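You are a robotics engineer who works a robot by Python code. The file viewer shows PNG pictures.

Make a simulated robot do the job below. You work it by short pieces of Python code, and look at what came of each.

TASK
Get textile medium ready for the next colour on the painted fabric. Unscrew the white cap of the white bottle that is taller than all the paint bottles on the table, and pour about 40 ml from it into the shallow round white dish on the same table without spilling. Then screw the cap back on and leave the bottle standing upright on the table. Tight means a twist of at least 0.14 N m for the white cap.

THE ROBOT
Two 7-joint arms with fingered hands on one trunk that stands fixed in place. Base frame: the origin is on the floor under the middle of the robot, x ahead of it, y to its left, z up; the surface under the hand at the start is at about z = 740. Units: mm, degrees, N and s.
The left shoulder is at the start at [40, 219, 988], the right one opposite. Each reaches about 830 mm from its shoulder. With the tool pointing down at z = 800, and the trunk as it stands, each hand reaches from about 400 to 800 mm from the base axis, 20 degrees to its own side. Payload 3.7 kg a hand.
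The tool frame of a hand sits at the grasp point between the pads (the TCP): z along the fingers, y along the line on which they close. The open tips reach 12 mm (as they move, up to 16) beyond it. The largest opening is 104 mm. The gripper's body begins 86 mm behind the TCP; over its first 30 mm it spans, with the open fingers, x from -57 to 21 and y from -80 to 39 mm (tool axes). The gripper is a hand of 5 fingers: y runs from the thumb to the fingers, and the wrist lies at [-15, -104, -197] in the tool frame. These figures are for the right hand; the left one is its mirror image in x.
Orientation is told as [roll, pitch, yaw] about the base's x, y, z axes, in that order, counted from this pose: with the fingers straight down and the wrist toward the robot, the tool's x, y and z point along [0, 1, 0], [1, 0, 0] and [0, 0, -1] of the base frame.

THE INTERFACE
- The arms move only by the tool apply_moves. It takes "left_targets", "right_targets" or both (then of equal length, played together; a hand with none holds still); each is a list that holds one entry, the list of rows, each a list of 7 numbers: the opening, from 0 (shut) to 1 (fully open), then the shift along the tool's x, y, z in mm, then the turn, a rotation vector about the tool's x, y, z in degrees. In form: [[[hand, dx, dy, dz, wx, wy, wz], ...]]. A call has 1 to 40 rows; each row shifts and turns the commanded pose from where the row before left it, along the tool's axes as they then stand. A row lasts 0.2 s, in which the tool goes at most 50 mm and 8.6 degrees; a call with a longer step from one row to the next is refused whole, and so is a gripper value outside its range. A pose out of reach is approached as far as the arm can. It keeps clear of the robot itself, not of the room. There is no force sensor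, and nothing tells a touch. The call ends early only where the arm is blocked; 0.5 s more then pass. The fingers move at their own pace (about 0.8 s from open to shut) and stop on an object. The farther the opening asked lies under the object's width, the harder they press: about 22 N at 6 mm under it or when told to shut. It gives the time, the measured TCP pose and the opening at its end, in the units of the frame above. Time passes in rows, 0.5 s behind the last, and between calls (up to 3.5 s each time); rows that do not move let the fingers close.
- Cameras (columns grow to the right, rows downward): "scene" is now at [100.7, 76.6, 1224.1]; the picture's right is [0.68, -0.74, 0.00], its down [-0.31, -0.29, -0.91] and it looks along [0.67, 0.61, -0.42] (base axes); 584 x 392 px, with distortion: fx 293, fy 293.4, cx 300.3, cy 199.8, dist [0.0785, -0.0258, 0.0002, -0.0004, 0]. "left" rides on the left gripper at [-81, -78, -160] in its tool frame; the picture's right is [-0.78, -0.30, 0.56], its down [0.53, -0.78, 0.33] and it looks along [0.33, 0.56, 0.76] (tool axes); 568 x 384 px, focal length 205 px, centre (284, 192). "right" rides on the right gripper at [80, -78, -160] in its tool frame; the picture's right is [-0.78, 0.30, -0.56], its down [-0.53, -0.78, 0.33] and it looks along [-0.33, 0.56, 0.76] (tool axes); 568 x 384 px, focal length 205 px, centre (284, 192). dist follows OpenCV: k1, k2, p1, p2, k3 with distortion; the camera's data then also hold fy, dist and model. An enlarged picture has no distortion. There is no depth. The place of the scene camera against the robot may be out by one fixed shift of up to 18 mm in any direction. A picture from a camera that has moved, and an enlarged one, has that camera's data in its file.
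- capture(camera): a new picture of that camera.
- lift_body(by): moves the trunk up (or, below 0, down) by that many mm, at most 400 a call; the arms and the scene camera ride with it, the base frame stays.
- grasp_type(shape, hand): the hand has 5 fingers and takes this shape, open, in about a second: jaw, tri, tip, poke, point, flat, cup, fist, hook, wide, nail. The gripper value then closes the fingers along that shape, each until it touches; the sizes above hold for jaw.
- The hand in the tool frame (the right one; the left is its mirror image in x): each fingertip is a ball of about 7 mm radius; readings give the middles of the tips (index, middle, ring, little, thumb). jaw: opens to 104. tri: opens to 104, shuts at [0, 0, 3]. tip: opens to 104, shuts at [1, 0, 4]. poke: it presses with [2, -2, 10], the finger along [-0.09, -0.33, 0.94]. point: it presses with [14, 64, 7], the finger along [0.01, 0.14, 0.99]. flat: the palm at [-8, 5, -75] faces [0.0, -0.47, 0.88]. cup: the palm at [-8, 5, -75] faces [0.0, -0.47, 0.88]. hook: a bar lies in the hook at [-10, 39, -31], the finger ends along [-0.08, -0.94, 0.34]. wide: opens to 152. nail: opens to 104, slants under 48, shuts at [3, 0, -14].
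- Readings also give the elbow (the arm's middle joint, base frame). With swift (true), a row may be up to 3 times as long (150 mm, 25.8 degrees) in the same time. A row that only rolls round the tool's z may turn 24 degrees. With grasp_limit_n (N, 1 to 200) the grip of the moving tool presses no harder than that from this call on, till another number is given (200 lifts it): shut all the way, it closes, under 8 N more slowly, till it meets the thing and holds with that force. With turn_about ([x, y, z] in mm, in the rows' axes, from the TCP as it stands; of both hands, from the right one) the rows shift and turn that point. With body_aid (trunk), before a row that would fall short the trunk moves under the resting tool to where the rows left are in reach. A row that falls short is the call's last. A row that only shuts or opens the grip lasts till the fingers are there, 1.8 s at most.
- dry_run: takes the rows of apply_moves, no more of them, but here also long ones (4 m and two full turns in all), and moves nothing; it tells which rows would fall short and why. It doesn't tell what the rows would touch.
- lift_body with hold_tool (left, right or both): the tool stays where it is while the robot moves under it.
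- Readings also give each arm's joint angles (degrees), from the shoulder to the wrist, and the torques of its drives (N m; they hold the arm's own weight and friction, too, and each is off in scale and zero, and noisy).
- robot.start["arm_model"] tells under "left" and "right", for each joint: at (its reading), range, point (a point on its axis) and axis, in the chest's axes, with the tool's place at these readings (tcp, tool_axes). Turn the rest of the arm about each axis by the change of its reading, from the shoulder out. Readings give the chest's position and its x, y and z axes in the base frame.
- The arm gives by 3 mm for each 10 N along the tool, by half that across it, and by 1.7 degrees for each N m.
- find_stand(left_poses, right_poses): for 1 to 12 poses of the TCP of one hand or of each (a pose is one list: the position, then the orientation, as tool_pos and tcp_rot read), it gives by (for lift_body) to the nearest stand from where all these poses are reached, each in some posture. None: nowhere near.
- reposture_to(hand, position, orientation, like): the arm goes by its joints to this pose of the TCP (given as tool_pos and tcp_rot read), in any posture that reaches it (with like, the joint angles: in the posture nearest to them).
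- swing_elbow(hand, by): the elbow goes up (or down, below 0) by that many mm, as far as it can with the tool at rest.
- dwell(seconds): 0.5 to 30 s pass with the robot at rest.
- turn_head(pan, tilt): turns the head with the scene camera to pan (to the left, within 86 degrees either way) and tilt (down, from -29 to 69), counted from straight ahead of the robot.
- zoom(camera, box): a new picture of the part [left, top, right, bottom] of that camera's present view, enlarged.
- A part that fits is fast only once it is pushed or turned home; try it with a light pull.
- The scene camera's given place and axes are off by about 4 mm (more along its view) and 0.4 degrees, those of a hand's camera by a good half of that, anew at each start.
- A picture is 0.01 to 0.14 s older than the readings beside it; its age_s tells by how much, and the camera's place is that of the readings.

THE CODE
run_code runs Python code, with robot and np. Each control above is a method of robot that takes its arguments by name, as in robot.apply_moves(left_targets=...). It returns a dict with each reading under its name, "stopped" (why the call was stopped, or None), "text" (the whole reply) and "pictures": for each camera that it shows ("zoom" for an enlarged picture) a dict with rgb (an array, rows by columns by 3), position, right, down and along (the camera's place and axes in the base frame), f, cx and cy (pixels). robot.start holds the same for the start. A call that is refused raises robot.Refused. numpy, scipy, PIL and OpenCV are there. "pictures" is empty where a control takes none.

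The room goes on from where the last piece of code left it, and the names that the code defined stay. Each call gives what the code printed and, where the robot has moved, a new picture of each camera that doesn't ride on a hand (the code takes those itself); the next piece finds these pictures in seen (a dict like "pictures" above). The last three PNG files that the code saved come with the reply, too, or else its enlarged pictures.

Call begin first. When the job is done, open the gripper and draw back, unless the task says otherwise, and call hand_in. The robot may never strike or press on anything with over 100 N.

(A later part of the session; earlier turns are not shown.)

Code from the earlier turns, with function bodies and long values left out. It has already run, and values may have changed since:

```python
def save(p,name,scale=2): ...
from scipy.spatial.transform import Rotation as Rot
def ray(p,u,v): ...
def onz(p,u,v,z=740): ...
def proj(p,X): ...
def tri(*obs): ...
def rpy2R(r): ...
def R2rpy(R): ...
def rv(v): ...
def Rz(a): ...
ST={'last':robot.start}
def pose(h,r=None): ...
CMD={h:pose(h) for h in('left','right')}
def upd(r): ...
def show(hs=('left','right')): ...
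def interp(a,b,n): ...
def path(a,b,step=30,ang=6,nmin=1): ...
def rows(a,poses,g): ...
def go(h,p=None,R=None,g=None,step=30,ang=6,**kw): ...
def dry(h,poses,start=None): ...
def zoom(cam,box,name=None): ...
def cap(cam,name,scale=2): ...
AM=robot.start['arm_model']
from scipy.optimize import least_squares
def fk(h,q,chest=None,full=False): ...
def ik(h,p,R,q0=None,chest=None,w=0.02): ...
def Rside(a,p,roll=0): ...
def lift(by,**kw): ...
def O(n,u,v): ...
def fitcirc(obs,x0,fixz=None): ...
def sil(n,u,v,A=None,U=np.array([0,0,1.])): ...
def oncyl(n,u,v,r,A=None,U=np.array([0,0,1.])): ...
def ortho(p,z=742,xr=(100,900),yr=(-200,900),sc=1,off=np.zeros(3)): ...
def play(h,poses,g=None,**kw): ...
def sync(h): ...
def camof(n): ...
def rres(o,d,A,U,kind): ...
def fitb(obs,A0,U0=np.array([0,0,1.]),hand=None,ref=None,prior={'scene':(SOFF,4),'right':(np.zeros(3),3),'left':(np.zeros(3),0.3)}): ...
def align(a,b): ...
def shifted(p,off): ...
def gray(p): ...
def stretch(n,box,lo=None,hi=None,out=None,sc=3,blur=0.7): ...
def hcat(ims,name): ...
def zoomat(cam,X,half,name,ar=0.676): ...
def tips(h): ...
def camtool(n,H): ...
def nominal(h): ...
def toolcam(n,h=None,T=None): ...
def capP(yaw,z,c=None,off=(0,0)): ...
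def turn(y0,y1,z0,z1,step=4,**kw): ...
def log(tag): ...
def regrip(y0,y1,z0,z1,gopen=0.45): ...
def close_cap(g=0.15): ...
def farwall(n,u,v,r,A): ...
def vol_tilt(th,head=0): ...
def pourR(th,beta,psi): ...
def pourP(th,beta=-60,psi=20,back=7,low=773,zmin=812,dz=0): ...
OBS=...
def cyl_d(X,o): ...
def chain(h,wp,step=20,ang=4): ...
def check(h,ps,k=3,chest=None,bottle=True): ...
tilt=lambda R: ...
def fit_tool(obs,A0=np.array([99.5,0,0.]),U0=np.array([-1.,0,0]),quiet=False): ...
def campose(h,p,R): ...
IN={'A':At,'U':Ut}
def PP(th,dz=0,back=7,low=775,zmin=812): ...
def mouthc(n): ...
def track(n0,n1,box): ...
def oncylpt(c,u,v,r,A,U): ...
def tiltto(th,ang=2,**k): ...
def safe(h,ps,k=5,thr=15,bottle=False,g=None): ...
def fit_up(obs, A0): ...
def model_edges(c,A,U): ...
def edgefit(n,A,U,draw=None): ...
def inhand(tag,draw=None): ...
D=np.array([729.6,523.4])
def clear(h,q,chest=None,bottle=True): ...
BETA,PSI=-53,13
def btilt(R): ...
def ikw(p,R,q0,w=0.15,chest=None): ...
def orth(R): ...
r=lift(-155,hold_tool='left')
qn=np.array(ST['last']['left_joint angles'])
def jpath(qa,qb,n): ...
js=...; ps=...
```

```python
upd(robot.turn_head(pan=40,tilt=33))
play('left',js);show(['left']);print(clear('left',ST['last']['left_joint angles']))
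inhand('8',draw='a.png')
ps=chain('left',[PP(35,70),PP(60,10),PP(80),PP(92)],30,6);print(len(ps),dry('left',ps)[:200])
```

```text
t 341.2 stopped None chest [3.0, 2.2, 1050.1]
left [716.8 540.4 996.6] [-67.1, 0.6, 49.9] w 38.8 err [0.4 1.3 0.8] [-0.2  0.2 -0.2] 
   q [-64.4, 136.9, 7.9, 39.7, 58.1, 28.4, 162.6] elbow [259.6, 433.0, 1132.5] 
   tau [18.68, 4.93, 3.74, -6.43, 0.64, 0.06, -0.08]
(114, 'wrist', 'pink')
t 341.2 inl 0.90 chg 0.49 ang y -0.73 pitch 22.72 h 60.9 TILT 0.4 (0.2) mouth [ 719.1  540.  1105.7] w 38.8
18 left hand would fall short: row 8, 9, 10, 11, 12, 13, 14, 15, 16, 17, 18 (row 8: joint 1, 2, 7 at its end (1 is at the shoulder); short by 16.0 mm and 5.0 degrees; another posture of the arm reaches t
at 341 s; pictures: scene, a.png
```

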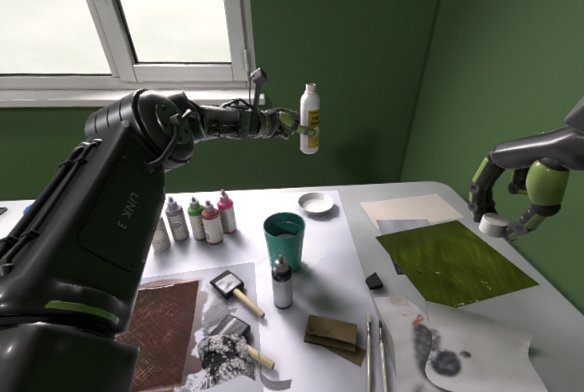

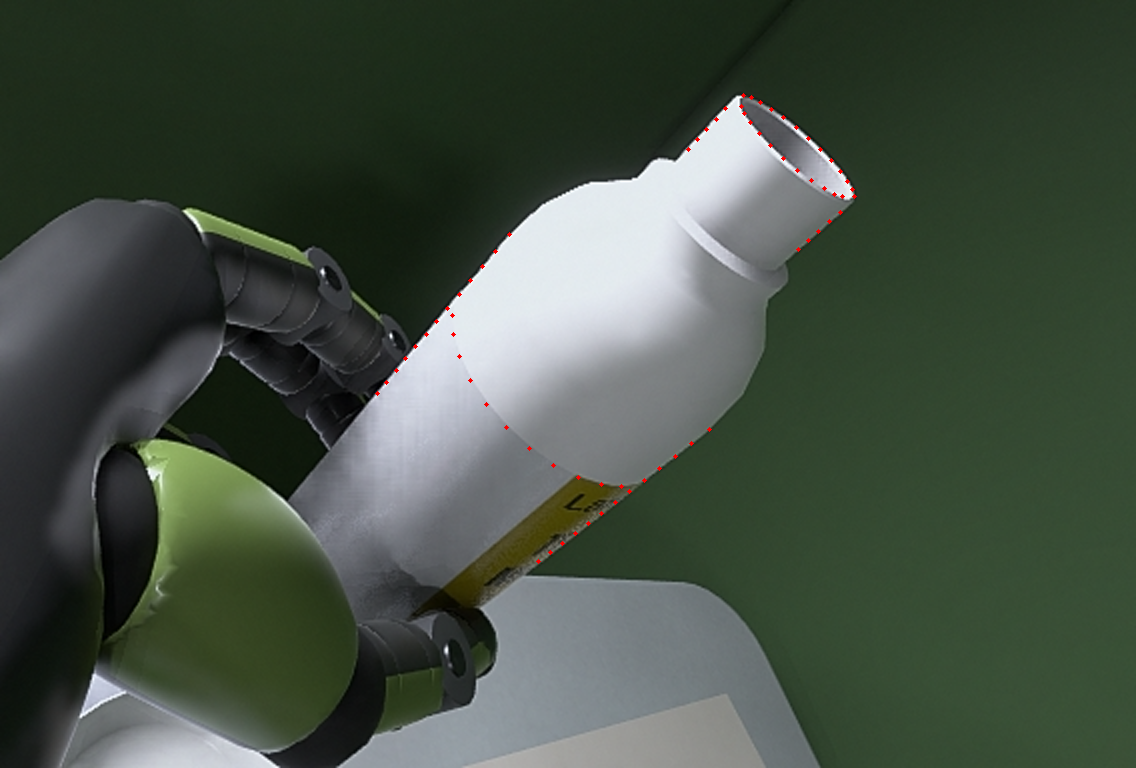

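```python
import inspect
show(['left','right'])
```

```text
t 341.2 stopped None chest [3.0, 2.2, 1050.1]
left [716.8 540.4 996.6] [-67.1, 0.6, 49.9] w 38.8 err [0.4 1.3 0.8] [-0.2  0.2 -0.2] 
   q [-64.4, 136.9, 7.9, 39.7, 58.1, 28.4, 162.6] elbow [259.6, 433.0, 1132.5] 
   tau [18.68, 4.93, 3.74, -6.43, 0.64, 0.06, -0.08]
right [ 499.    71.7 1040.3] [-0.1, 0.0, 55.5] w 22.3 err [-0.5  0.1 -1.2] [0. 0. 0.] 
   q [101.5, 13.0, -70.2, 80.9, 88.2, -77.8, 15.1] elbow [347.6, -270.2, 1119.0] 
   tau [14.38, -0.41, 7.41, -0.48, -0.16, 0.71, -0.06]
at 341 s; pictures: none, as the robot has not moved
```

```python
print(np.array(AM['left']['range']))
print(IN, D, BETA, PSI)
print(OBS)
cap('scene','s_a');cap('left','l_a')
```

```text
[[ -66.  170.]
 [ -23.  147.]
 [-147.  147.]
 [   2.  144.]
 [-164.  164.]
 [-115.  115.]
 [-172.  172.]]
{'A': array([56.7,  2.2, 25.6]), 'U': array([-0.9, -0. , -0.4])} [729.6 523.4] -53 13
[('cup', 487, 423, 57, 872), ('black', 405, 357, 25, 877), ('pink', 486, 639, 25, 877), ('brown', 434, 633, 25, 877), ('green', 421, 674, 25, 877), ('grey', 385, 722, 25, 877), ('cream', 328, 720, 25, 877), ('b6', 282, 770, 25, 877), ('b7', 245, 795, 25, 877)]
at 341 s; pictures: s_a.png, l_a.png
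```

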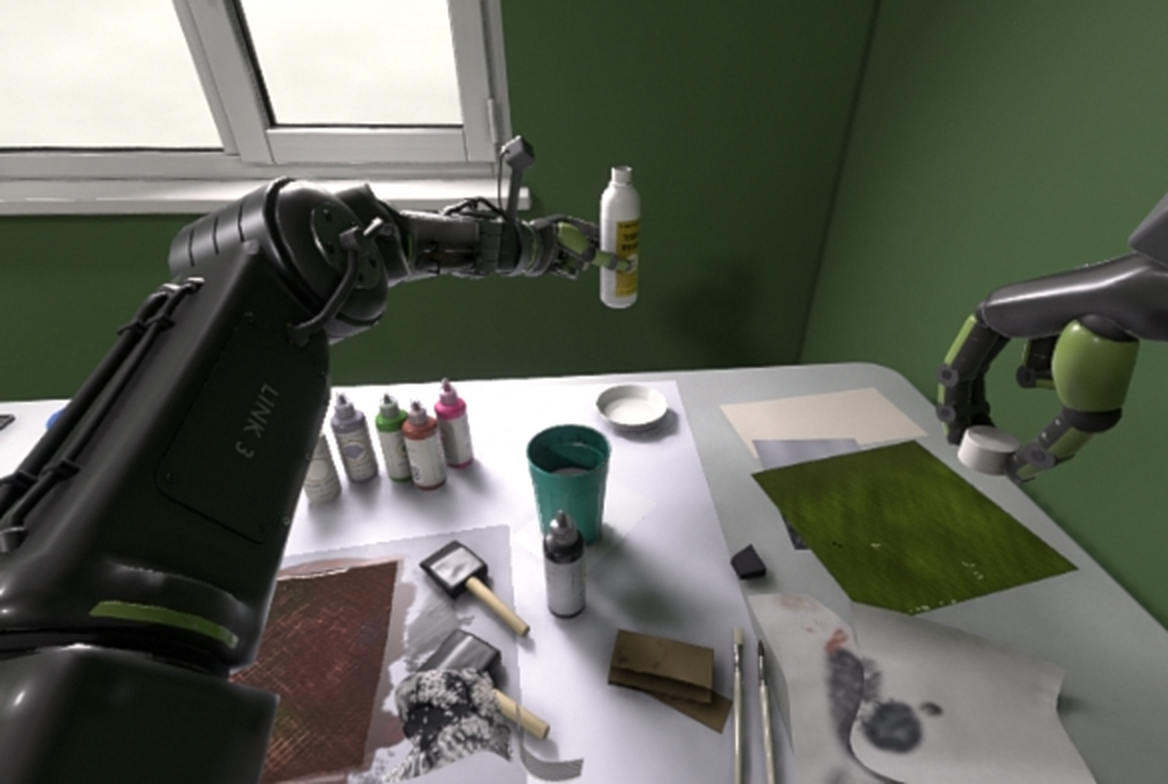

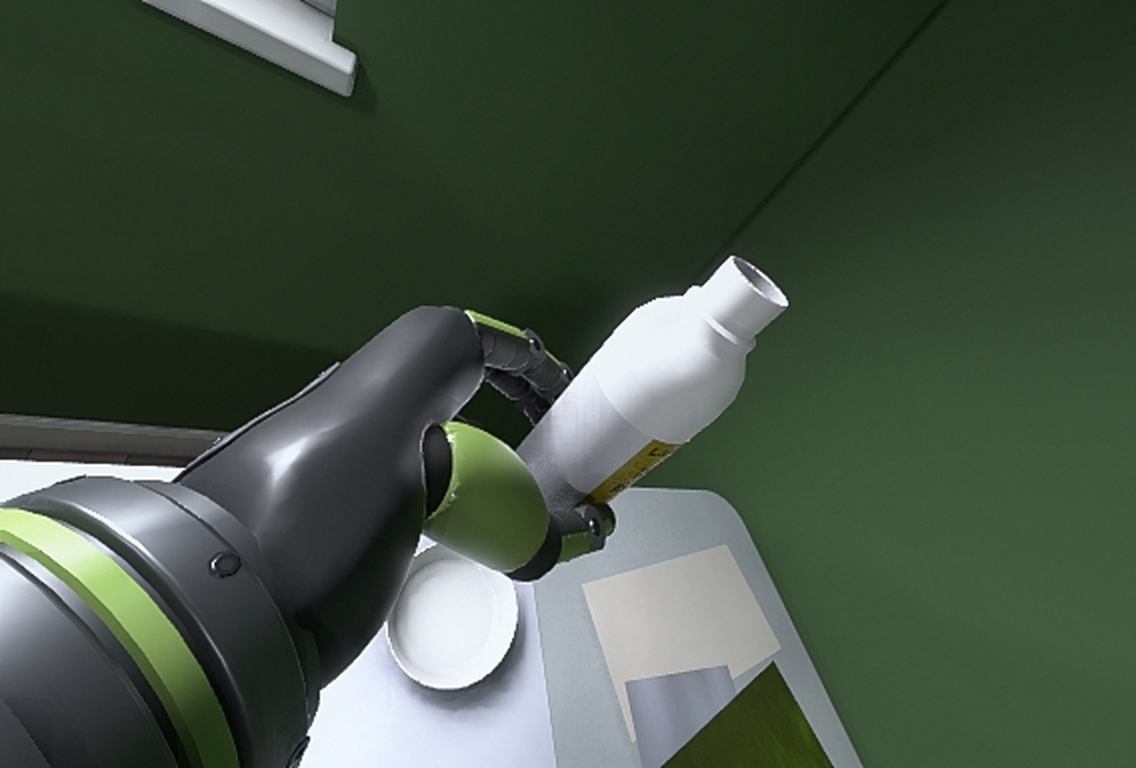

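```python
np.set_printoptions(precision=1,suppress=True,linewidth=200)
def jac(h,q,chest=None):
    p,R,pts,ax=fk(h,q,chest,True)
    return np.array([np.r_[np.cross(a,p-x),a*200] for a,x in zip(ax,pts)]).T
def nullcurve(h,q,sgn,n=60,ds=6,chest=None):
    q=np.array(q,float);p0,R0=fk(h,q,chest);out=[];prev=None
    for i in range(n):
        J=jac(h,q,chest);v=np.linalg.svd(J)[2][-1]
        if prev is None:
            dz=fk(h,q+v,chest,True)[2][3][2]-fk(h,q,chest,True)[2][3][2];v=v*np.sign(dz)*sgn
        elif v@prev<0:v=-v
        prev=v;q=q+v*ds
        for k in range(3):
            p,R=fk(h,q,chest);e=np.r_[p0-p,200*Rot.from_matrix(R0@R.T).as_rotvec()]
            q=q+np.degrees(np.linalg.pinv(jac(h,q,chest))@e)
        out.append(q.copy())
    return out
qn=np.array(ST['last']['left_joint angles'])
for sg in(-1,1):
    print(sg)
    for q in nullcurve('left',qn,sg,n=90)[::4]:
        print(q,fk('left',q,None,True)[2][3],clear('left',q))
```

```text
-1
[-64.7 135.8  11.3  39.7  53.6  27.4 164. ] [ 259.4  437.9 1130.6] (114, 'wrist', 'pink')
[-66.4 132.   24.3  39.7  35.6  24.3 171.2] [ 250.3  450.  1120.3] (114, 'wrist', 'pink')
[-69.2 128.9  36.8  39.7  17.5  22.6 179.8] [ 243.6  458.9 1108.8] (114, 'wrist', 'pink')
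[-72.9 126.5  49.1  39.7  -0.4  22.1 189. ] [ 238.7  465.5 1096.6] (114, 'wrist', 'pink')
[-77.4 124.7  62.   39.7 -17.8  22.6 197.9] [ 235.3  470.3 1083.4] (115, 'wrist', 'pink')
[-82.9 123.5  76.1  39.7 -34.6  24.2 205.9] [ 233.4  473.2 1069. ] (117, 'wrist', 'pink')
[-89.1 123.2  91.5  39.7 -50.4  26.8 212.4] [ 233.   474.2 1053.3] (119, 'wrist', 'pink')
[-95.9 123.8 108.1  39.7 -65.3  30.2 216.9] [ 234.6  472.6 1036.3] (120, 'wrist', 'pink')
[-102.4  125.7  125.5   39.7  -79.4   34.5  219.5] [ 238.8  467.7 1018.7] (121, 'wrist', 'pink')
[-107.9  128.9  143.4   39.7  -93.2   39.5  220. ] [ 246.1  458.8 1001.1] (121, 'wrist', 'pink')
[-111.5  133.5  161.2   39.7 -107.    45.   218.5] [257.  445.2 985.6] (118, 'elbow', 'black')
[-112.9  139.1  178.6   39.7 -121.1   50.6  215.2] [271.4 427.  974.8] (94, 'elbow', 'black')
[-112.   145.   195.4   39.7 -135.3   55.7  210.2] [287.9 405.8 971.5] (74, 'elbow', 'black')
[-109.1  150.7  211.9   39.7 -149.8   59.8  203.9] [304.6 384.1 977.1] (63, 'elbow', 'black')
[-104.6  155.5  228.    39.7 -164.4   62.4  196.8] [319.3 364.8 991.6] (65, 'elbow', 'black')
[ -98.9  159.   244.1   39.7 -179.    63.4  189.3] [ 330.1  350.2 1013.3] (80, 'elbow', 'black')
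[ -92.6  160.9  260.2   39.7 -193.7   62.6  181.7] [ 335.9  342.  1039.9] (104, 'elbow', 'black')
[ -85.9  161.1  276.3   39.7 -208.3   60.2  174.5] [ 335.9  341.2 1068.2] (114, 'wrist', 'pink')
[ -79.5  159.5  292.4   39.7 -223.    56.3  168. ] [ 330.2  347.8 1095.2] (114, 'wrist', 'pink')
[ -73.7  156.4  308.4   39.7 -237.8   51.   162.7] [ 319.4  361.1 1117.7] (114, 'wrist', 'pink')
[ -69.   151.9  324.2   39.7 -253.    45.   159. ] [ 305.   379.2 1133.1] (115, 'wrist', 'pink')
[ -65.7  146.7  339.8   39.7 -268.9   38.7  157.5] [ 289.   399.5 1140.1] (115, 'wrist', 'pink')
[ -64.3  141.4  354.8   39.7 -285.7   32.8  158.8] [ 273.9  419.  1139. ] (115, 'wrist', 'pink')
1
[-64.2 138.1   4.4  39.7  62.5  29.5 161.3] [ 265.1  430.5 1134.9] (115, 'wrist', 'pink')
[-64.5 143.1 -10.1  39.7  79.9  34.7 158. ] [ 278.7  412.9 1140.1] (115, 'wrist', 'pink')
[-66.6 148.5 -25.3  39.7  96.4  40.7 157.7] [ 294.3  392.8 1138.7] (115, 'wrist', 'pink')
[-70.4 153.5 -41.   39.7 112.   47.  160. ] [ 310.   372.8 1128.9] (115, 'wrist', 'pink')
[-75.5 157.6 -56.9  39.7 127.1  52.9 164.3] [ 323.4  356.1 1111. ] (114, 'wrist', 'pink')
[-81.6 160.2 -72.9  39.7 141.9  57.7 170.1] [ 332.7  344.8 1086.7] (114, 'wrist', 'pink')
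[-88.1 161.2 -89.   39.7 156.5  61.2 176.8] [ 336.6  340.6 1058.9] (113, 'wrist', 'pink')
[ -94.7  160.5 -105.1   39.7  171.1   63.1  184.2] [ 334.6  343.9 1030.8] (96, 'elbow', 'black')
[-100.9  158.  -121.2   39.7  185.8   63.3  191.8] [ 327.1  354.3 1005.5] (74, 'elbow', 'black')
[-106.2  154.  -137.3   39.7  200.4   61.7  199.2] [314.8 370.7 985.9] (62, 'elbow', 'black')
[-110.2  148.9 -153.5   39.7  215.    58.6  206.1] [299.2 391.1 974.3] (65, 'elbow', 'black')
[-112.5  143.1 -170.1   39.7  229.4   54.1  212. ] [282.3 412.9 971.6] (80, 'elbow', 'black')
[-112.7  137.2 -187.1   39.7  243.6   48.8  216.5] [266.3 433.4 977.6] (102, 'elbow', 'black')
[-110.6  131.9 -204.7   39.7  257.5   43.2  219.2] [253.  450.2 990.3] (121, 'wrist', 'pink')
[-106.3  127.7 -222.5   39.7  271.3   37.8  220.1] [ 243.3  462.2 1006.8] (121, 'wrist', 'pink')
[-100.3  124.9 -240.3   39.7  285.2   33.   218.9] [ 237.1  469.7 1024.5] (120, 'wrist', 'pink')
[ -93.7  123.5 -257.5   39.7  299.5   29.   215.7] [ 233.8  473.4 1042. ] (119, 'wrist', 'pink')
[ -87.   123.2 -273.7   39.7  314.7   25.8  210.5] [ 232.9  474.1 1058.6] (118, 'wrist', 'pink')
[ -81.   123.8 -288.7   39.7  330.8   23.6  203.5] [ 233.8  472.5 1073.8] (116, 'wrist', 'pink')
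[ -75.8  125.2 -302.3   39.7  347.8   22.4  195.1] [ 236.3  468.9 1087.8] (115, 'wrist', 'pink')
[ -71.6  127.2 -315.    39.7  365.4   22.1  186. ] [ 240.1  463.6 1100.7] (114, 'wrist', 'pink')
[ -68.2  129.8 -327.3   39.7  383.4   23.   176.9] [ 245.6  456.3 1112.7] (113, 'wrist', 'pink')
[ -65.7  133.1 -339.8   39.7  401.5   25.2  168.6] [ 253.   446.4 1123.9] (114, 'wrist', 'pink')
at 341 s; pictures: none, as the robot has not moved
```

```python
pT,RT=PP(0,160)
qt,e1,e2=ik('left',pT,RT,[72,50,-30,39,80,-40,40]);print(qt,e1,e2,fk('left',qt,None,True)[2][3])
for sg in(-1,1):
    print(sg)
    for q in nullcurve('left',qt,sg,n=30)[::4]:
        print(q,fk('left',q,None,True)[2][3],clear('left',q))
print('direct')
for t in np.linspace(0,1,11):
    q=qn+(qt-qn)*t;p,R,pts,ax=fk('left',q,None,True);print(q,p,round(btilt(R)),pts[3],clear('left',q))
print(fk('left',qn,None,True)[2],fk('left',qn,None,True)[3])
```

```text
[ 69.9  49.8 -29.9  40.6  81.3 -41.4  41.1] 0.0008393563834275538 0.00021616125858146977 [248.  455.5 993.4]
-1
[ 69.   48.7 -25.4  40.6  77.9 -42.8  40.7] [250.8 452.  989.4] (121, 'wrist', 'pink')
[ 66.7  43.3  -7.9  40.6  64.  -48.5  37.9] [264.3 435.  976. ] (103, 'elbow', 'black')
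[ 66.8  37.3   9.2  40.6  50.  -54.   33.4] [280.7 414.1 969.3] (80, 'elbow', 'black')
[ 69.1  31.3  25.7  40.6  35.7 -58.6  27.4] [298.1 391.6 971.4] (64, 'elbow', 'black')
[ 73.1  26.   41.9  40.6  21.2 -61.9  20.4] [314.2 370.5 982.9] (60, 'elbow', 'black')
[ 78.5  21.9  57.9  40.6   6.6 -63.6  12.8] [ 327.1  353.3 1002.6] (71, 'elbow', 'black')
[ 84.7  19.3  74.   40.6  -7.9 -63.5   5.1] [ 335.2  342.2 1028.3] (93, 'elbow', 'black')
[ 91.4  18.4  90.   40.6 -22.5 -61.7  -2.4] [ 337.5  338.4 1057. ] (113, 'wrist', 'pink')
1
[ 71.   50.9 -34.4  40.6  84.7 -40.   41.3] [245.5 458.6 997.7] (121, 'wrist', 'pink')
[ 76.4  54.4 -52.3  40.6  98.3 -34.8  41.1] [ 237.6  468.3 1015.6] (121, 'wrist', 'pink')
[ 83.   56.5 -69.8  40.6 112.2 -30.4  38.8] [ 233.   473.6 1033.8] (120, 'wrist', 'pink')
[ 90.   57.3 -86.6  40.6 126.8 -26.7  34.5] [ 231.1  475.6 1051.1] (119, 'wrist', 'pink')
[  96.5   57.  -102.1   40.6  142.5  -24.    28.2] [ 231.3  474.9 1067.3] (117, 'wrist', 'pink')
[ 102.2   55.9 -116.2   40.6  159.1  -22.3   20.3] [ 233.1  472.2 1082. ] (116, 'wrist', 'pink')
[ 106.9   54.2 -129.1   40.6  176.4  -21.5   11.2] [ 236.3  467.7 1095.4] (114, 'wrist', 'pink')
[ 110.6   51.9 -141.3   40.6  194.3  -21.9    1.8] [ 240.9  461.4 1107.9] (113, 'wrist', 'pink')
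direct
[-64.4 136.9   7.9  39.7  58.1  28.4 162.6] [717.1 538.5 997. ] 0 [ 262.2  434.3 1132.9] (114, 'wrist', 'pink')
[-51.  128.2   4.1  39.8  60.4  21.4 150.4] [ 659.8  663.7 1093.9] 13 [ 208.9  468.  1158.7] (172, 'wrist', 'brown')
[-37.5 119.5   0.3  39.9  62.7  14.4 138.3] [ 575.   772.1 1145.3] 20 [ 154.2  495.6 1161.9] (199, 'wrist', 'grey')
[-24.1 110.8  -3.4  40.   65.1   7.5 126.1] [ 487.   856.3 1144.9] 22 [ 106.8  516.6 1143.8] (192, 'wrist', 'cream')
[-10.7 102.1  -7.2  40.1  67.4   0.5 114. ] [ 420.2  909.7 1099.2] 18 [  74.3  530.3 1109.5] (161, 'wrist', 'b6')
[  2.8  93.4 -11.   40.2  69.7  -6.5 101.8] [ 393.2  928.  1025.9] 11 [  61.8  536.4 1066.2] (116, 'wrist', 'b6')
[ 16.2  84.7 -14.8  40.3  72.  -13.5  89.7] [413.4 909.5 949.5] 2 [  71.   534.9 1022.6] (66, 'flange', 'b6')
[ 29.6  76.  -18.6  40.3  74.3 -20.5  77.5] [475.2 855.6 895.2] 4 [100.3 525.7 987.4] (32, 'flange', 'b6')
[ 43.1  67.3 -22.3  40.4  76.6 -27.4  65.4] [561.9 770.8 881.9] 8 [144.7 509.1 968.1] (18, 'flange', 'grey')
[ 56.5  58.5 -26.1  40.5  79.  -34.4  53.2] [649.9 662.1 917.3] 7 [196.9 485.5 969.6] (41, 'palm', 'pink')
code98:2: RuntimeWarning: invalid value encountered in arccos
  def btilt(R): return np.degrees(np.arccos((R@IN['U'])[2]))
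Traceback (most recent call last):
  File "code107", line 10, in <module>
    q=qn+(qt-qn)*t;p,R,pts,ax=fk('left',q,None,True);print(q,p,round(btilt(R)),pts[3],clear('left',q))
                                                               ~~~~~^^^^^^^^^^
ValueError: cannot convert float NaN to integer
at 341 s; pictures: none, as the robot has not moved
```

```python
def btilt(R): return np.degrees(np.arccos(np.clip((R@IN['U'])[2],-1,1)))
Rn=CMD['left'][1]
def Rz(a): return Rot.from_euler('z',a,degrees=True).as_matrix()
for tgt,yaw in [((560,540,1080),0),((520,520,1080),0),((560,520,1080),20)]:
    q=qn.copy()
    for p,R in path(CMD['left'],(np.array(tgt,float),Rz(yaw)@Rn),20,4):
        q,e1,e2=ik('left',p,R,q)
    print(tgt,yaw,q,e1,fk('left',q,None,True)[2][3])
    for qq in nullcurve('left',q,-1,n=60)[::5]:
        print('   ',qq,fk('left',qq,None,True)[2][3],clear('left',qq))
```

```text
(560, 540, 1080) 0 [ -9.3 128.4 -21.5  83.3  50.1  19.6 153.9] 0.0012814911445162371 [  92.6  472.8 1236.1]
    [ -8.4 127.1 -20.5  83.3  45.5  18.5 157. ] [  89.2  476.9 1231.2] (153, 'bottle', 'cup')
    [ -5.3 121.8 -16.3  83.3  22.6  15.1 174.4] [  77.5  492.3 1210.1] (153, 'bottle', 'cup')
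    [ -3.1 117.5 -13.   83.3  -0.3  14.2 192.9] [  70.4  503.  1191.6] (153, 'bottle', 'cup')
    [ -1.1 113.2  -9.5  83.3 -23.2  15.2 211.3] [  65.2  512.5 1171.8] (153, 'bottle', 'cup')
    [  0.9 107.6  -4.5  83.3 -46.1  18.7 228.6] [  61.6  522.4 1145. ] (153, 'bottle', 'cup')
    [  0.4  99.2   6.1  83.3 -67.6  26.3 241.5] [  62.5  532.3 1103.4] (153, 'bottle', 'cup')
    [-14.1  93.7  27.3  83.3 -77.3  32.1 245.3] [  67.4  535.5 1075. ] (153, 'bottle', 'cup')
    [-34.1  92.4  49.3  83.3 -79.8  33.9 246. ] [  69.5  535.8 1066.5] (153, 'bottle', 'cup')
    [-54.8  91.9  71.   83.3 -81.1  34.8 246.2] [  70.8  535.9 1062.2] (153, 'bottle', 'cup')
    [-75.5  91.8  92.6  83.3 -82.   35.6 246.4] [  71.8  535.9 1058.8] (153, 'bottle', 'cup')
    [-96.3  92.  114.3  83.3 -83.   36.3 246.6] [  72.8  535.9 1055.4] (153, 'bottle', 'cup')
    [-116.9   92.6  136.    83.3  -84.3   37.4  246.8] [  74.5  535.8 1050.5] (153, 'bottle', 'cup')
(520, 520, 1080) 0 [  4.3 128.6 -29.7  94.8  51.2  15.4 149. ] 0.001183781518722845 [  46.6  473.7 1241.3]
    [  5.3 127.5 -29.2  94.8  46.7  14.4 152.5] [  43.8  477.2 1236.6] (139, 'bottle', 'cup')
    [  9.1 123.3 -27.7  94.8  24.2  11.4 171.2] [  34.4  489.7 1217.8] (139, 'bottle', 'cup')
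    [ 12.2 120.2 -26.8  94.8   1.9  10.5 190.7] [  28.7  498.2 1202.8] (139, 'bottle', 'cup')
    [ 15.4 117.1 -26.1  94.8 -20.4  11.1 210.2] [  24.3  505.9 1187.3] (139, 'bottle', 'cup')
    [ 19.9 113.2 -25.9  94.8 -42.8  13.6 229. ] [  20.4  514.5 1166.7] (139, 'bottle', 'cup')
    [ 29.2 106.9 -27.5  94.8 -64.4  19.8 244.8] [  18.1  525.8 1131.9] (139, 'bottle', 'cup')
    [ 48.5  99.9 -38.2  94.8 -78.3  28.2 251.7] [  21.8  534.2 1090.3] (139, 'bottle', 'cup')
    [ 71.1  96.8 -56.1  94.8 -83.6  32.9 253.2] [  26.6  536.5 1068. ] (139, 'bottle', 'cup')
    [ 93.4  95.7 -75.7  94.8 -86.4  35.8 253.6] [  30.4  537.1 1054.8] (139, 'bottle', 'cup')
    [115.6  95.5 -95.6  94.8 -88.5  38.1 253.8] [  34.   537.2 1044.2] (139, 'bottle', 'cup')
    [ 137.9   96.2 -115.5   94.8  -90.7   40.6  253.8] [  38.3  536.8 1032.9] (139, 'bottle', 'cup')
    [ 160.5   98.2 -134.5   94.8  -93.6   44.3  253.6] [  45.6  535.6 1016.8] (139, 'bottle', 'cup')
(560, 520, 1080) 20 [  3.2 111.1  -4.5 101.9  47.4 -30.9 145.2] 0.0029596782226423363 [  56.9  516.  1164.2]
    [  3.7 108.2  -2.4 101.9  48.4 -33.2 141.2] [  56.8  521.2 1149.8] (146, 'bottle', 'cup')
    [ -2.8  95.9  15.  101.9  49.7 -43.3 127.2] [  64.1  534.5 1087.3] (146, 'bottle', 'cup')
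    [-22.   92.9  37.1 101.9  49.4 -46.  123.8] [  68.2  535.7 1070.4] (146, 'bottle', 'cup')
    [-42.7  92.1  58.8 101.9  49.2 -47.  122.7] [  69.8  535.9 1064.4] (146, 'bottle', 'cup')
    [-63.5  91.8  80.4 101.9  49.1 -47.6 122. ] [  70.9  536.  1060.6] (146, 'bottle', 'cup')
    [-84.5  91.8 101.8 101.9  49.  -48.1 121.3] [  71.9  536.  1057.4] (146, 'bottle', 'cup')
    [-105.3   92.1  123.4  101.9   48.9  -48.8  120.6] [  73.1  535.9 1053.5] (146, 'bottle', 'cup')
    [-125.9   93.1  145.1  101.9   48.6  -49.8  119.4] [  75.3  535.7 1047.1] (146, 'bottle', 'cup')
    [-144.7   96.7  167.4  101.9   47.7  -53.   115.8] [  82.5  534.1 1027.9] (146, 'bottle', 'cup')
    [-149.   110.9  184.3  101.9   43.   -64.   103.1] [117.2 516.4 964.7] (146, 'bottle', 'cup')
    [-143.1  128.1  194.8  101.9   34.4  -75.8   87.6] [172.8 472.3 908.3] (146, 'bottle', 'cup')
    [-135.1  144.3  204.7  101.9   23.4  -84.8   71.1] [233.6 411.3 883.6] (90, 'elbow', 'black')
at 341 s; pictures: none, as the robot has not moved
```

```python
pT,RT=PP(0,210)
qt,e1,e2=ik('left',pT,RT,[72,50,-30,39,80,-40,40]);print(pT,qt,e1,e2)
N=5
def unp(x): return np.vstack([qn,x.reshape(N-1,7),qt])
def cost(x):
    Q=unp(x);r=list((np.diff(Q,axis=0)*0.15).ravel())
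    for i in range(N):
        for t in(0.5,1.0):
            q=Q[i]+(Q[i+1]-Q[i])*t;p,R,pts,ax=fk('left',q,None,True);u=R@IN['U']
            r+=[u[0]*80,u[1]*80,max(0,p[1]-600)*.3,max(0,1040-p[2])*.5,max(0,p[2]-1130)*.3,max(0,520-p[0])*.2,max(0,1000-pts[3][2])*.3,max(0,1010-pts[5][2])*.3,max(0,-55-q[0])]
    return np.array(r)
x0=np.array([qn+(qt-qn)*i/N+np.array([0,0,0,50*np.sin(np.pi*i/N),0,0,0]) for i in range(1,N)]).ravel()
s=least_squares(cost,x0,max_nfev=60);QW=unp(s.x)
for i in range(N):
    for t in(0.25,0.5,0.75,1.0):
        q=QW[i]+(QW[i+1]-QW[i])*t;p,R,pts,ax=fk('left',q,None,True);print(i,q,p,round(btilt(R)),pts[3],clear('left',q))
```

```text
[ 716.2  538.2 1046.9] [ 77.7  49.4 -31.9  38.6  77.9 -45.9  43.6] 0.000782256890843571 0.0007288541865139671
0 [-56.4 135.1   5.3  47.2  59.9  22.7 158.9] [ 704.   553.4 1020.9] 1 [ 242.5  442.1 1158.3] (135, 'wrist', 'pink')
0 [-48.5 133.3   2.7  54.8  61.8  17.1 155.2] [ 686.9  564.6 1039. ] 1 [ 220.   449.6 1179.8] (152, 'wrist', 'brown')
0 [-40.5 131.6   0.1  62.3  63.6  11.4 151.5] [ 666.9  570.9 1051.2] 1 [ 195.2  456.9 1197. ] (163, 'palm', 'pink')
0 [-32.6 129.8  -2.5  69.8  65.5   5.7 147.8] [ 645.1  571.4 1058. ] 0 [ 169.   463.9 1209.9] (166, 'palm', 'pink')
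1 [-25.5 124.8  -3.9  73.9  66.5   1.7 140.8] [ 619.   591.2 1059.9] 0 [ 138.8  480.9 1203.8] (152, 'bottle', 'pink')
1 [-18.5 119.8  -5.3  77.9  67.5  -2.4 133.8] [ 597.1  600.2 1055.8] 0 [ 111.6  495.9 1191.8] (134, 'bottle', 'pink')
1 [-11.5 114.7  -6.8  82.   68.5  -6.5 126.8] [ 580.4  598.1 1048.3] 0 [  88.6  508.6 1174.4] (120, 'bottle', 'pink')
1 [ -4.4 109.7  -8.2  86.   69.5 -10.5 119.8] [ 569.5  585.1 1040.1] 0 [  70.9  519.1 1153. ] (110, 'bottle', 'pink')
2 [  3.4 104.9 -10.4  86.3  70.7 -15.2 113. ] [ 559.9  597.7 1042.1] 0 [  58.1  527.1 1129.3] (105, 'bottle', 'pink')
2 [ 11.2 100.  -12.5  86.5  71.8 -20.  106.2] [ 555.6  600.5 1041.2] 0 [  52.3  532.7 1104. ] (102, 'bottle', 'pink')
2 [ 19.1  95.1 -14.7  86.7  72.9 -24.7  99.4] [ 557.   593.2 1040. ] 0 [  53.7  535.9 1078.7] (103, 'bottle', 'pink')
2 [ 26.9  90.2 -16.9  87.   74.1 -29.5  92.6] [ 563.3  576.4 1041.2] 0 [  62.   536.8 1055.1] (111, 'bottle', 'pink')
3 [ 34.1  85.3 -19.2  82.2  74.5 -32.6  86.2] [ 571.9  593.1 1040.8] 0 [  76.6  535.1 1034.1] (110, 'bottle', 'pink')
3 [ 41.2  80.4 -21.5  77.4  75.  -35.8  79.8] [ 584.6  600.5 1039.6] 0 [  96.4  531.1 1017.4] (114, 'bottle', 'pink')
3 [ 48.4  75.5 -23.9  72.6  75.4 -38.9  73.5] [ 601.2  598.7 1040.1] 0 [ 120.2  524.6 1006. ] (125, 'bottle', 'pink')
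3 [ 55.5  70.6 -26.2  67.9  75.8 -42.1  67.1] [ 620.9  588.1 1044.4] 0 [ 146.7  515.7 1000.6] (143, 'bottle', 'pink')
4 [ 61.1  65.3 -27.6  60.5  76.3 -43.   61.2] [ 643.8  587.6 1041.3] 0 [174.8 503.7 997.4] (147, 'palm', 'pink')
4 [ 66.6  60.  -29.1  53.2  76.9 -44.   55.3] [ 668.1  578.6 1039.9] 1 [203.1 489.3 999.8] (151, 'fore', 'brown')
4 [ 72.1  54.7 -30.5  45.9  77.4 -45.   49.5] [ 692.7  561.9 1041.5] 1 [ 230.6  472.4 1007.6] (152, 'fore', 'brown')
4 [ 77.7  49.4 -31.9  38.6  77.9 -45.9  43.6] [ 716.2  538.2 1046.9] 0 [ 256.1  453.3 1020.7] (144, 'elbow', 'black')
at 341 s; pictures: none, as the robot has not moved
```

```python
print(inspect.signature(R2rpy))
def repo(h,q):
    p,R=fk(h,q)
    r=upd(robot.reposture_to(hand=h,position=[float(x) for x in p],orientation=[float(x) for x in R2rpy(R)],like=[float(x) for x in q]))
    CMD[h]=(p,R)
    print('want',q,'\n got',np.array(r[h+'_joint angles']),'t',r['time'],r['stopped'],r['chest position'],'err',pose(h)[0]-p,'tilt',btilt(pose(h)[1]))
    return r
r=repo('left',QW[1]);print(r['text'][:1200])
```

```text
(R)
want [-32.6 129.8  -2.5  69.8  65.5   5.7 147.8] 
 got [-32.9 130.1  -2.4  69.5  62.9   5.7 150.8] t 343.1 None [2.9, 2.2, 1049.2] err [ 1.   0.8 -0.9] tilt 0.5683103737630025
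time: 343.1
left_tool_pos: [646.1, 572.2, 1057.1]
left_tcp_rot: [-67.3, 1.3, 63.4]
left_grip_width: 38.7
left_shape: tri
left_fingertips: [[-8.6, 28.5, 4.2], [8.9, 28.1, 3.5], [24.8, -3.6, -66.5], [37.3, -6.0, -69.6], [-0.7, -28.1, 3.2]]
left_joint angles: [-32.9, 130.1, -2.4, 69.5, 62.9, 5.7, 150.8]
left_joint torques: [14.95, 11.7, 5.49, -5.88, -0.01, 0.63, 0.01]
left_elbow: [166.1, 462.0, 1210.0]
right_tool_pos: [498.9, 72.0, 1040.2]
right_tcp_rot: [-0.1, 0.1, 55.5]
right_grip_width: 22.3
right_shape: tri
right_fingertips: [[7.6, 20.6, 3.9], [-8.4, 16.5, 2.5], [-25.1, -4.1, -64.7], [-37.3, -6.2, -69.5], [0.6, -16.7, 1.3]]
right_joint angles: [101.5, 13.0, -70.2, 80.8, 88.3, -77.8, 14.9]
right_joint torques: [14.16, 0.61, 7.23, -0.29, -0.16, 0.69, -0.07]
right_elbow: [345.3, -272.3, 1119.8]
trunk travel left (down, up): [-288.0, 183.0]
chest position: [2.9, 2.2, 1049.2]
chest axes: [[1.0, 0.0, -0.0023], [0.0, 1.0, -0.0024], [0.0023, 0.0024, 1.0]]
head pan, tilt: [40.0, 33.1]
at 343 s; pictures: scene
```

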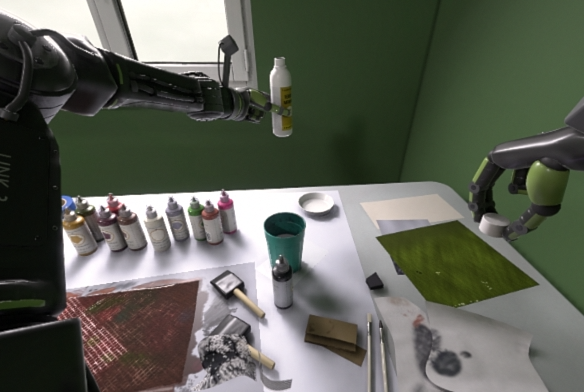

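```python
for i in range(2,N+1):
    r=repo('left',QW[i])
    if np.abs(np.array(r['left_joint angles'])-QW[i]).max()>12: print('deviation');break
inhand('rp1')
ps=chain('left',[PP(0,150),PP(35,70),PP(60,10),PP(75),PP(90),PP(100)],20,4)
print(len(ps));print(dry('left',ps[:40])[:900])
check('left',ps,4)
```

```text
want [ -4.4 109.7  -8.2  86.   69.5 -10.5 119.8] 
 got [ -5.1 109.7  -7.   85.8  70.5 -11.  118.5] t 344.8 None [2.2, 2.8, 1048.5] err [ 1.4  0.4 -0.2] tilt 0.32283337363986647
want [ 26.9  90.2 -16.9  87.   74.1 -29.5  92.6] 
 got [ 21.3  90.5 -11.7  87.5  73.  -29.2  93.9] t 347.3 None [2.0, 2.2, 1049.4] err [-0.3  0.5 -1.5] tilt 0.04026483437790536
want [ 55.5  70.6 -26.2  67.9  75.8 -42.1  67.1] 
 got [ 53.9  69.9 -23.4  68.8  73.8 -43.1  67.8] t 349.5 None [2.3, 2.0, 1052.1] err [ 1.2 -0.2 -0. ] tilt 0.580300972787369
want [ 77.7  49.4 -31.9  38.6  77.9 -45.9  43.6] 
 got [ 77.1  50.2 -33.6  40.2  78.4 -45.3  45.4] t 351.0 None [3.6, 2.7, 1056.8] err [-0.7 -0.3  0.3] tilt 0.26888468578088004
t 351.0 inl 0.77 chg 0.57 ang y -0.31 pitch 22.34 h 61.1 TILT 0.5 (0.8) mouth [ 718.6  539.  1158.3] w 38.6
31
every row is in reach
left fingertips at the last pose, as now bent (base frame): [[687.0, 625.0, 831.0], [677.0, 635.0, 840.0], [653.0, 589.0, 898.0], [645.0, 593.0, 907.0], [638.0, 598.0, 823.0]]
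[ 715.7  537.8 1033.6] [ 74.1  50.5 -32.5  40.8  80.2 -43.5  43.6] 0.0 [ 250.2  457.8 1015.2] (146, 'elbow', 'black')
[712.  542.8 978.6] [ 67.8  51.  -31.9  41.7  81.8 -40.1  39.6] 0.0 [242.2 459.7 993.5] (112, 'wrist', 'pink')
[695.9 564.2 944.5] [ 70.   52.6 -38.2  41.7  73.  -44.   38.4] 0.0 [ 238.9  464.6 1002.1] (115, 'flange', 'pink')
[679.8 585.6 910.4] [ 71.7  53.1 -44.4  41.8  63.5 -47.   37.3] 0.0 [ 239.1  465.3 1006.6] (100, 'palm', 'pink')
[670.2 598.3 869.1] [ 71.7  51.7 -50.4  41.2  53.6 -48.   38. ] 0.0 [ 245.5  459.3 1002.9] (83, 'palm', 'pink')
[661.8 609.4 832.5] [ 71.9  48.7 -56.7  38.9  43.1 -49.1  39.2] 0.0 [257.6 447.3 998. ] (75, 'palm', 'pink')
[658.2 614.3 815. ] [ 73.8  43.6 -63.5  34.2  32.6 -51.9  39.7] 0.0 [278.4 425.5 997.5] (55, 'wrist', 'cup')
[658.7 613.6 819.2] [ 76.9  36.3 -70.1  25.9  24.3 -54.9  37.6] 0.0 [ 304.7  392.6 1002.7] (47, 'wrist', 'cup')
[660.2 611.5 831.8] [ 79.   32.  -72.9  20.2  21.2 -55.8  35.2] 0.0 [ 318.5  371.8 1008.9] (53, 'wrist', 'cup')
at 351 s; pictures: scene, 459_zoom.png
```

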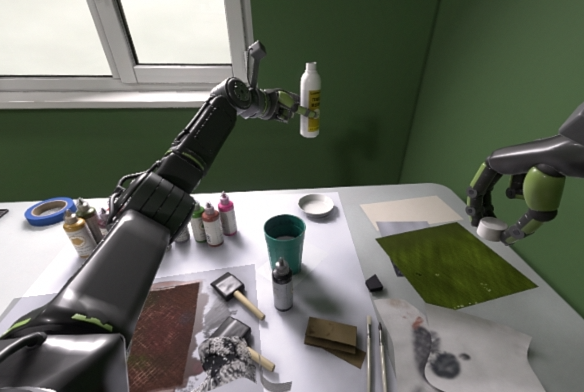

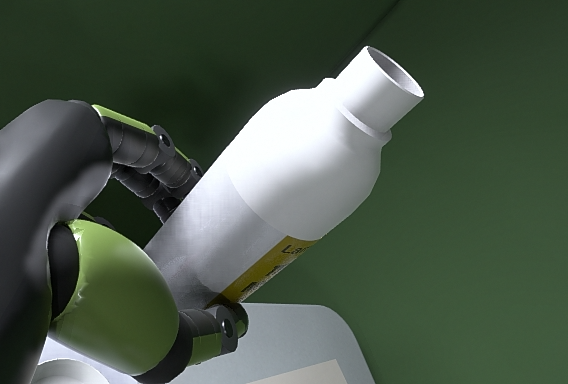

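```python
import itertools
def lowest(p,R):
    box=np.array(list(itertools.product((-24,58),(-45,55),(-86,11))))
    body=np.array(list(itertools.product((-21,57),(-80,39),(-116,-86))))
    u=R@IN['U'];b=p+R@IN['A'];zb=min(b[2],(b+u*135)[2])-24.6*np.sqrt(max(0,1-u[2]**2))
    return dict(fing=(p+box@R.T)[:,2].min().round(),body=(p+body@R.T)[:,2].min().round(),wrist=(p+R@[15,-104,-197]).round(),cam=(p+R@[-81,-78,-160]).round(),bottle=round(zb),base=b.round(),mouth=(b+171.3*u).round())
for a in[(35,70),(60,10),(70,0),(80,0),(85,0),(90,0),(95,0)]:print(a,lowest(*PP(*a)))
safe('left',chain('left',[PP(0,150),PP(35,70)],15,3),k=8)
inhand('q35')
zoomat('left',np.r_[D,755],60,'ld6');cap('left','l_b')
```

```text
(35, 70) {'fing': np.float64(864.0), 'body': np.float64(941.0), 'wrist': array([ 508.,  575., 1052.]), 'cam': array([ 598.,  525., 1077.]), 'bottle': 845, 'base': array([661., 615., 859.]), 'mouth': array([720., 537., 999.])}
(60, 10) {'fing': np.float64(810.0), 'body': np.float64(898.0), 'wrist': array([ 532.,  543., 1007.]), 'cam': array([624., 491., 990.]), 'bottle': 785, 'base': array([633., 652., 806.]), 'mouth': array([722., 534., 892.])}
(70, 0) {'fing': np.float64(799.0), 'body': np.float64(887.0), 'wrist': array([547., 524., 991.]), 'cam': array([635., 476., 958.]), 'bottle': 775, 'base': array([626., 661., 798.]), 'mouth': array([723., 532., 857.])}
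(80, 0) {'fing': np.float64(786.0), 'body': np.float64(871.0), 'wrist': array([563., 502., 979.]), 'cam': array([647., 460., 930.]), 'bottle': 775, 'base': array([623., 665., 799.]), 'mouth': array([724., 531., 829.])}
(85, 0) {'fing': np.float64(779.0), 'body': np.float64(862.0), 'wrist': array([572., 491., 970.]), 'cam': array([653., 452., 914.]), 'bottle': 775, 'base': array([622., 666., 799.]), 'mouth': array([725., 530., 814.])}
(90, 0) {'fing': np.float64(784.0), 'body': np.float64(865.0), 'wrist': array([580., 479., 972.]), 'cam': array([659., 445., 910.]), 'bottle': 787, 'base': array([622., 666., 812.]), 'mouth': array([725., 529., 812.])}
(95, 0) {'fing': np.float64(792.0), 'body': np.float64(869.0), 'wrist': array([590., 467., 976.]), 'cam': array([664., 437., 907.]), 'bottle': 791, 'base': array([623., 664., 827.]), 'mouth': array([726., 528., 812.])}
[707.  549.5 967.9] [240.3, 462.7, 999.2] (119, 'wrist', 'pink')
[682.8 581.6 916.8] [237.9, 464.2, 1007.6] (105, 'palm', 'pink')
[679.8 585.6 910.4] [238.6, 465.8, 1005.4] (102, 'palm', 'pink')
t 356.6 inl 0.89 chg 0.27 ang y -0.17 pitch 22.58 h 61.0 TILT 34.7 (34.6) mouth [720.4 536.6 998.8] w 38.5
at 357 s; pictures: scene, ld6.png, l_b.png
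```

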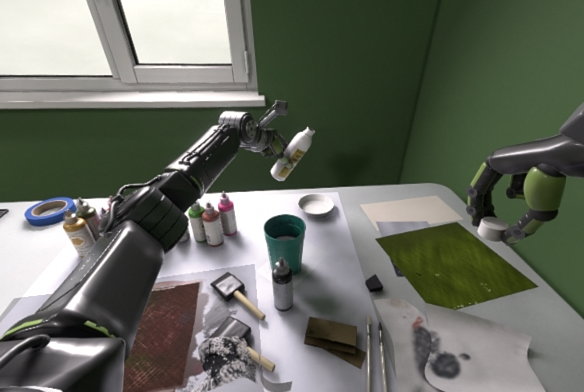

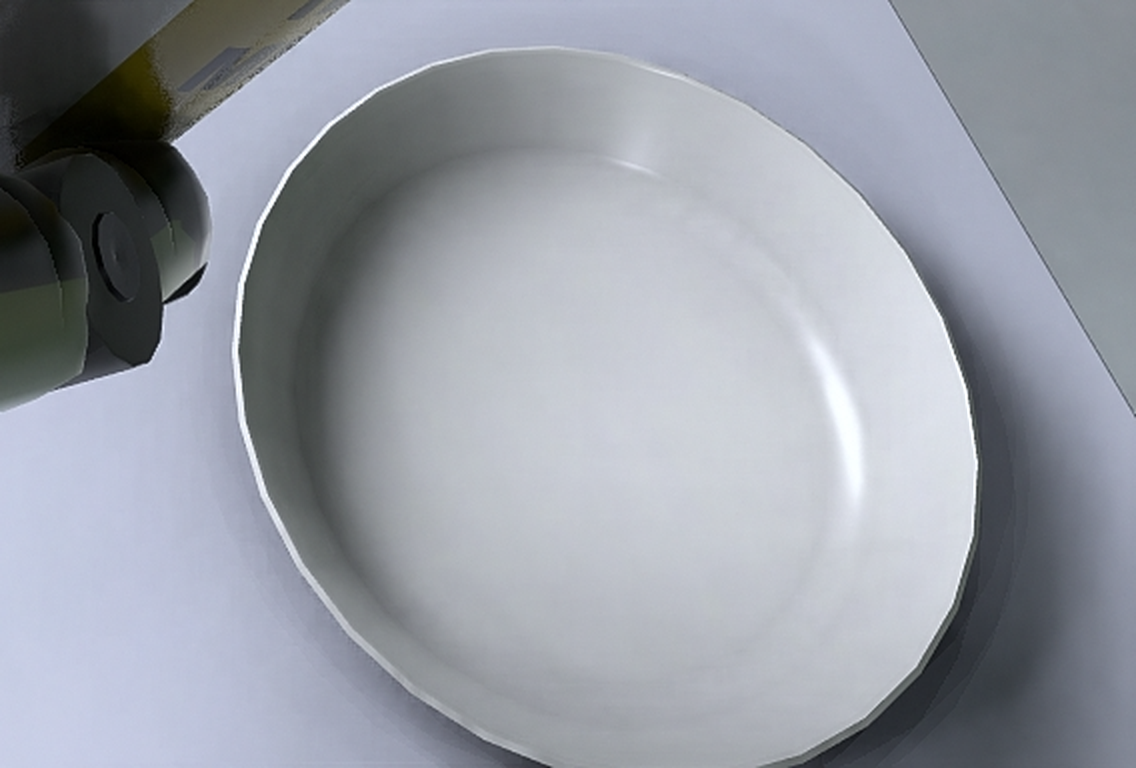

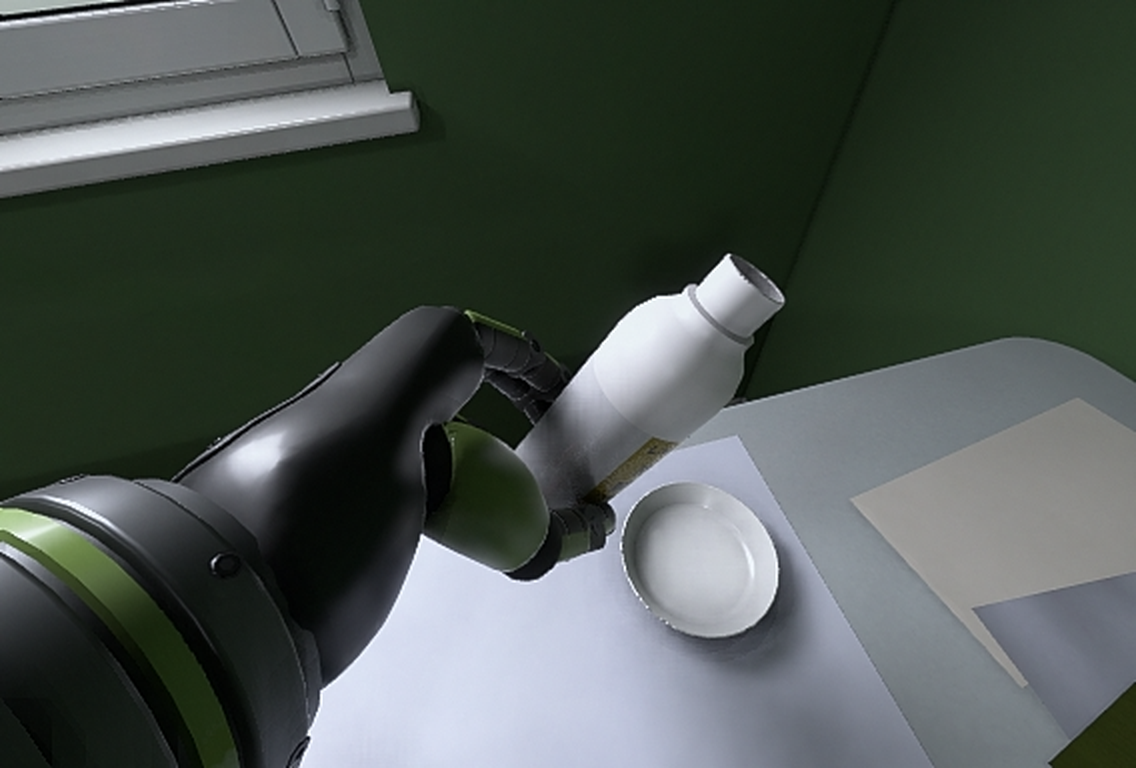

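```python
rim6=[(540,46),(432,64),(330,122),(258,222),(233,350),(261,495),(350,638),(478,738),(865,724),(957,606),(979,465),(944,320),(855,188),(745,103),(655,66)]
print(fitcirc([('ld6',rim6)],[730,523,763,56],fixz=763))
zoomat('left',np.r_[D,755],66,'ld6b')
safe('left',chain('left',[PP(50,30),PP(60,10)],12,2.5),k=8)
inhand('q60');show(['left'])
zoomat('left',np.r_[D,755],85,'ld7');zoomat('scene',np.r_[D-[11,-3.5],790],50,'zs7')
```

```text
(array([730.1, 520.8, 763. ,  56.1]), np.float64(0.14038960566058803))
[667.  602.6 858. ] [239.7, 457.0, 998.3] (80, 'palm', 'pink')
[662.9 608.  838.3] [248.2, 449.1, 998.2] (76, 'palm', 'pink')
t 359.7 inl 0.93 chg 0.62 ang y 0.44 pitch 22.50 h 60.8 TILT 59.9 (59.7) mouth [722.2 534.  891.9] w 38.5
t 359.7 stopped None chest [3.7, 2.6, 1056.8]
left [662.1 607.7 838.1] [-8.3, -11.0, 44.0] w 38.5 err [-0.8 -0.3 -0.2] [-0.3 -0.   0.2] 
   q [70.9, 49.2, -52.7, 39.8, 44.2, -49.3, 38.5] elbow [248.2, 449.1, 998.2] 
   tau [17.91, 4.61, 5.08, 3.6, -0.54, 1.15, -0.01]
at 360 s; pictures: scene, ld6b.png, ld7.png, zs7.png
```

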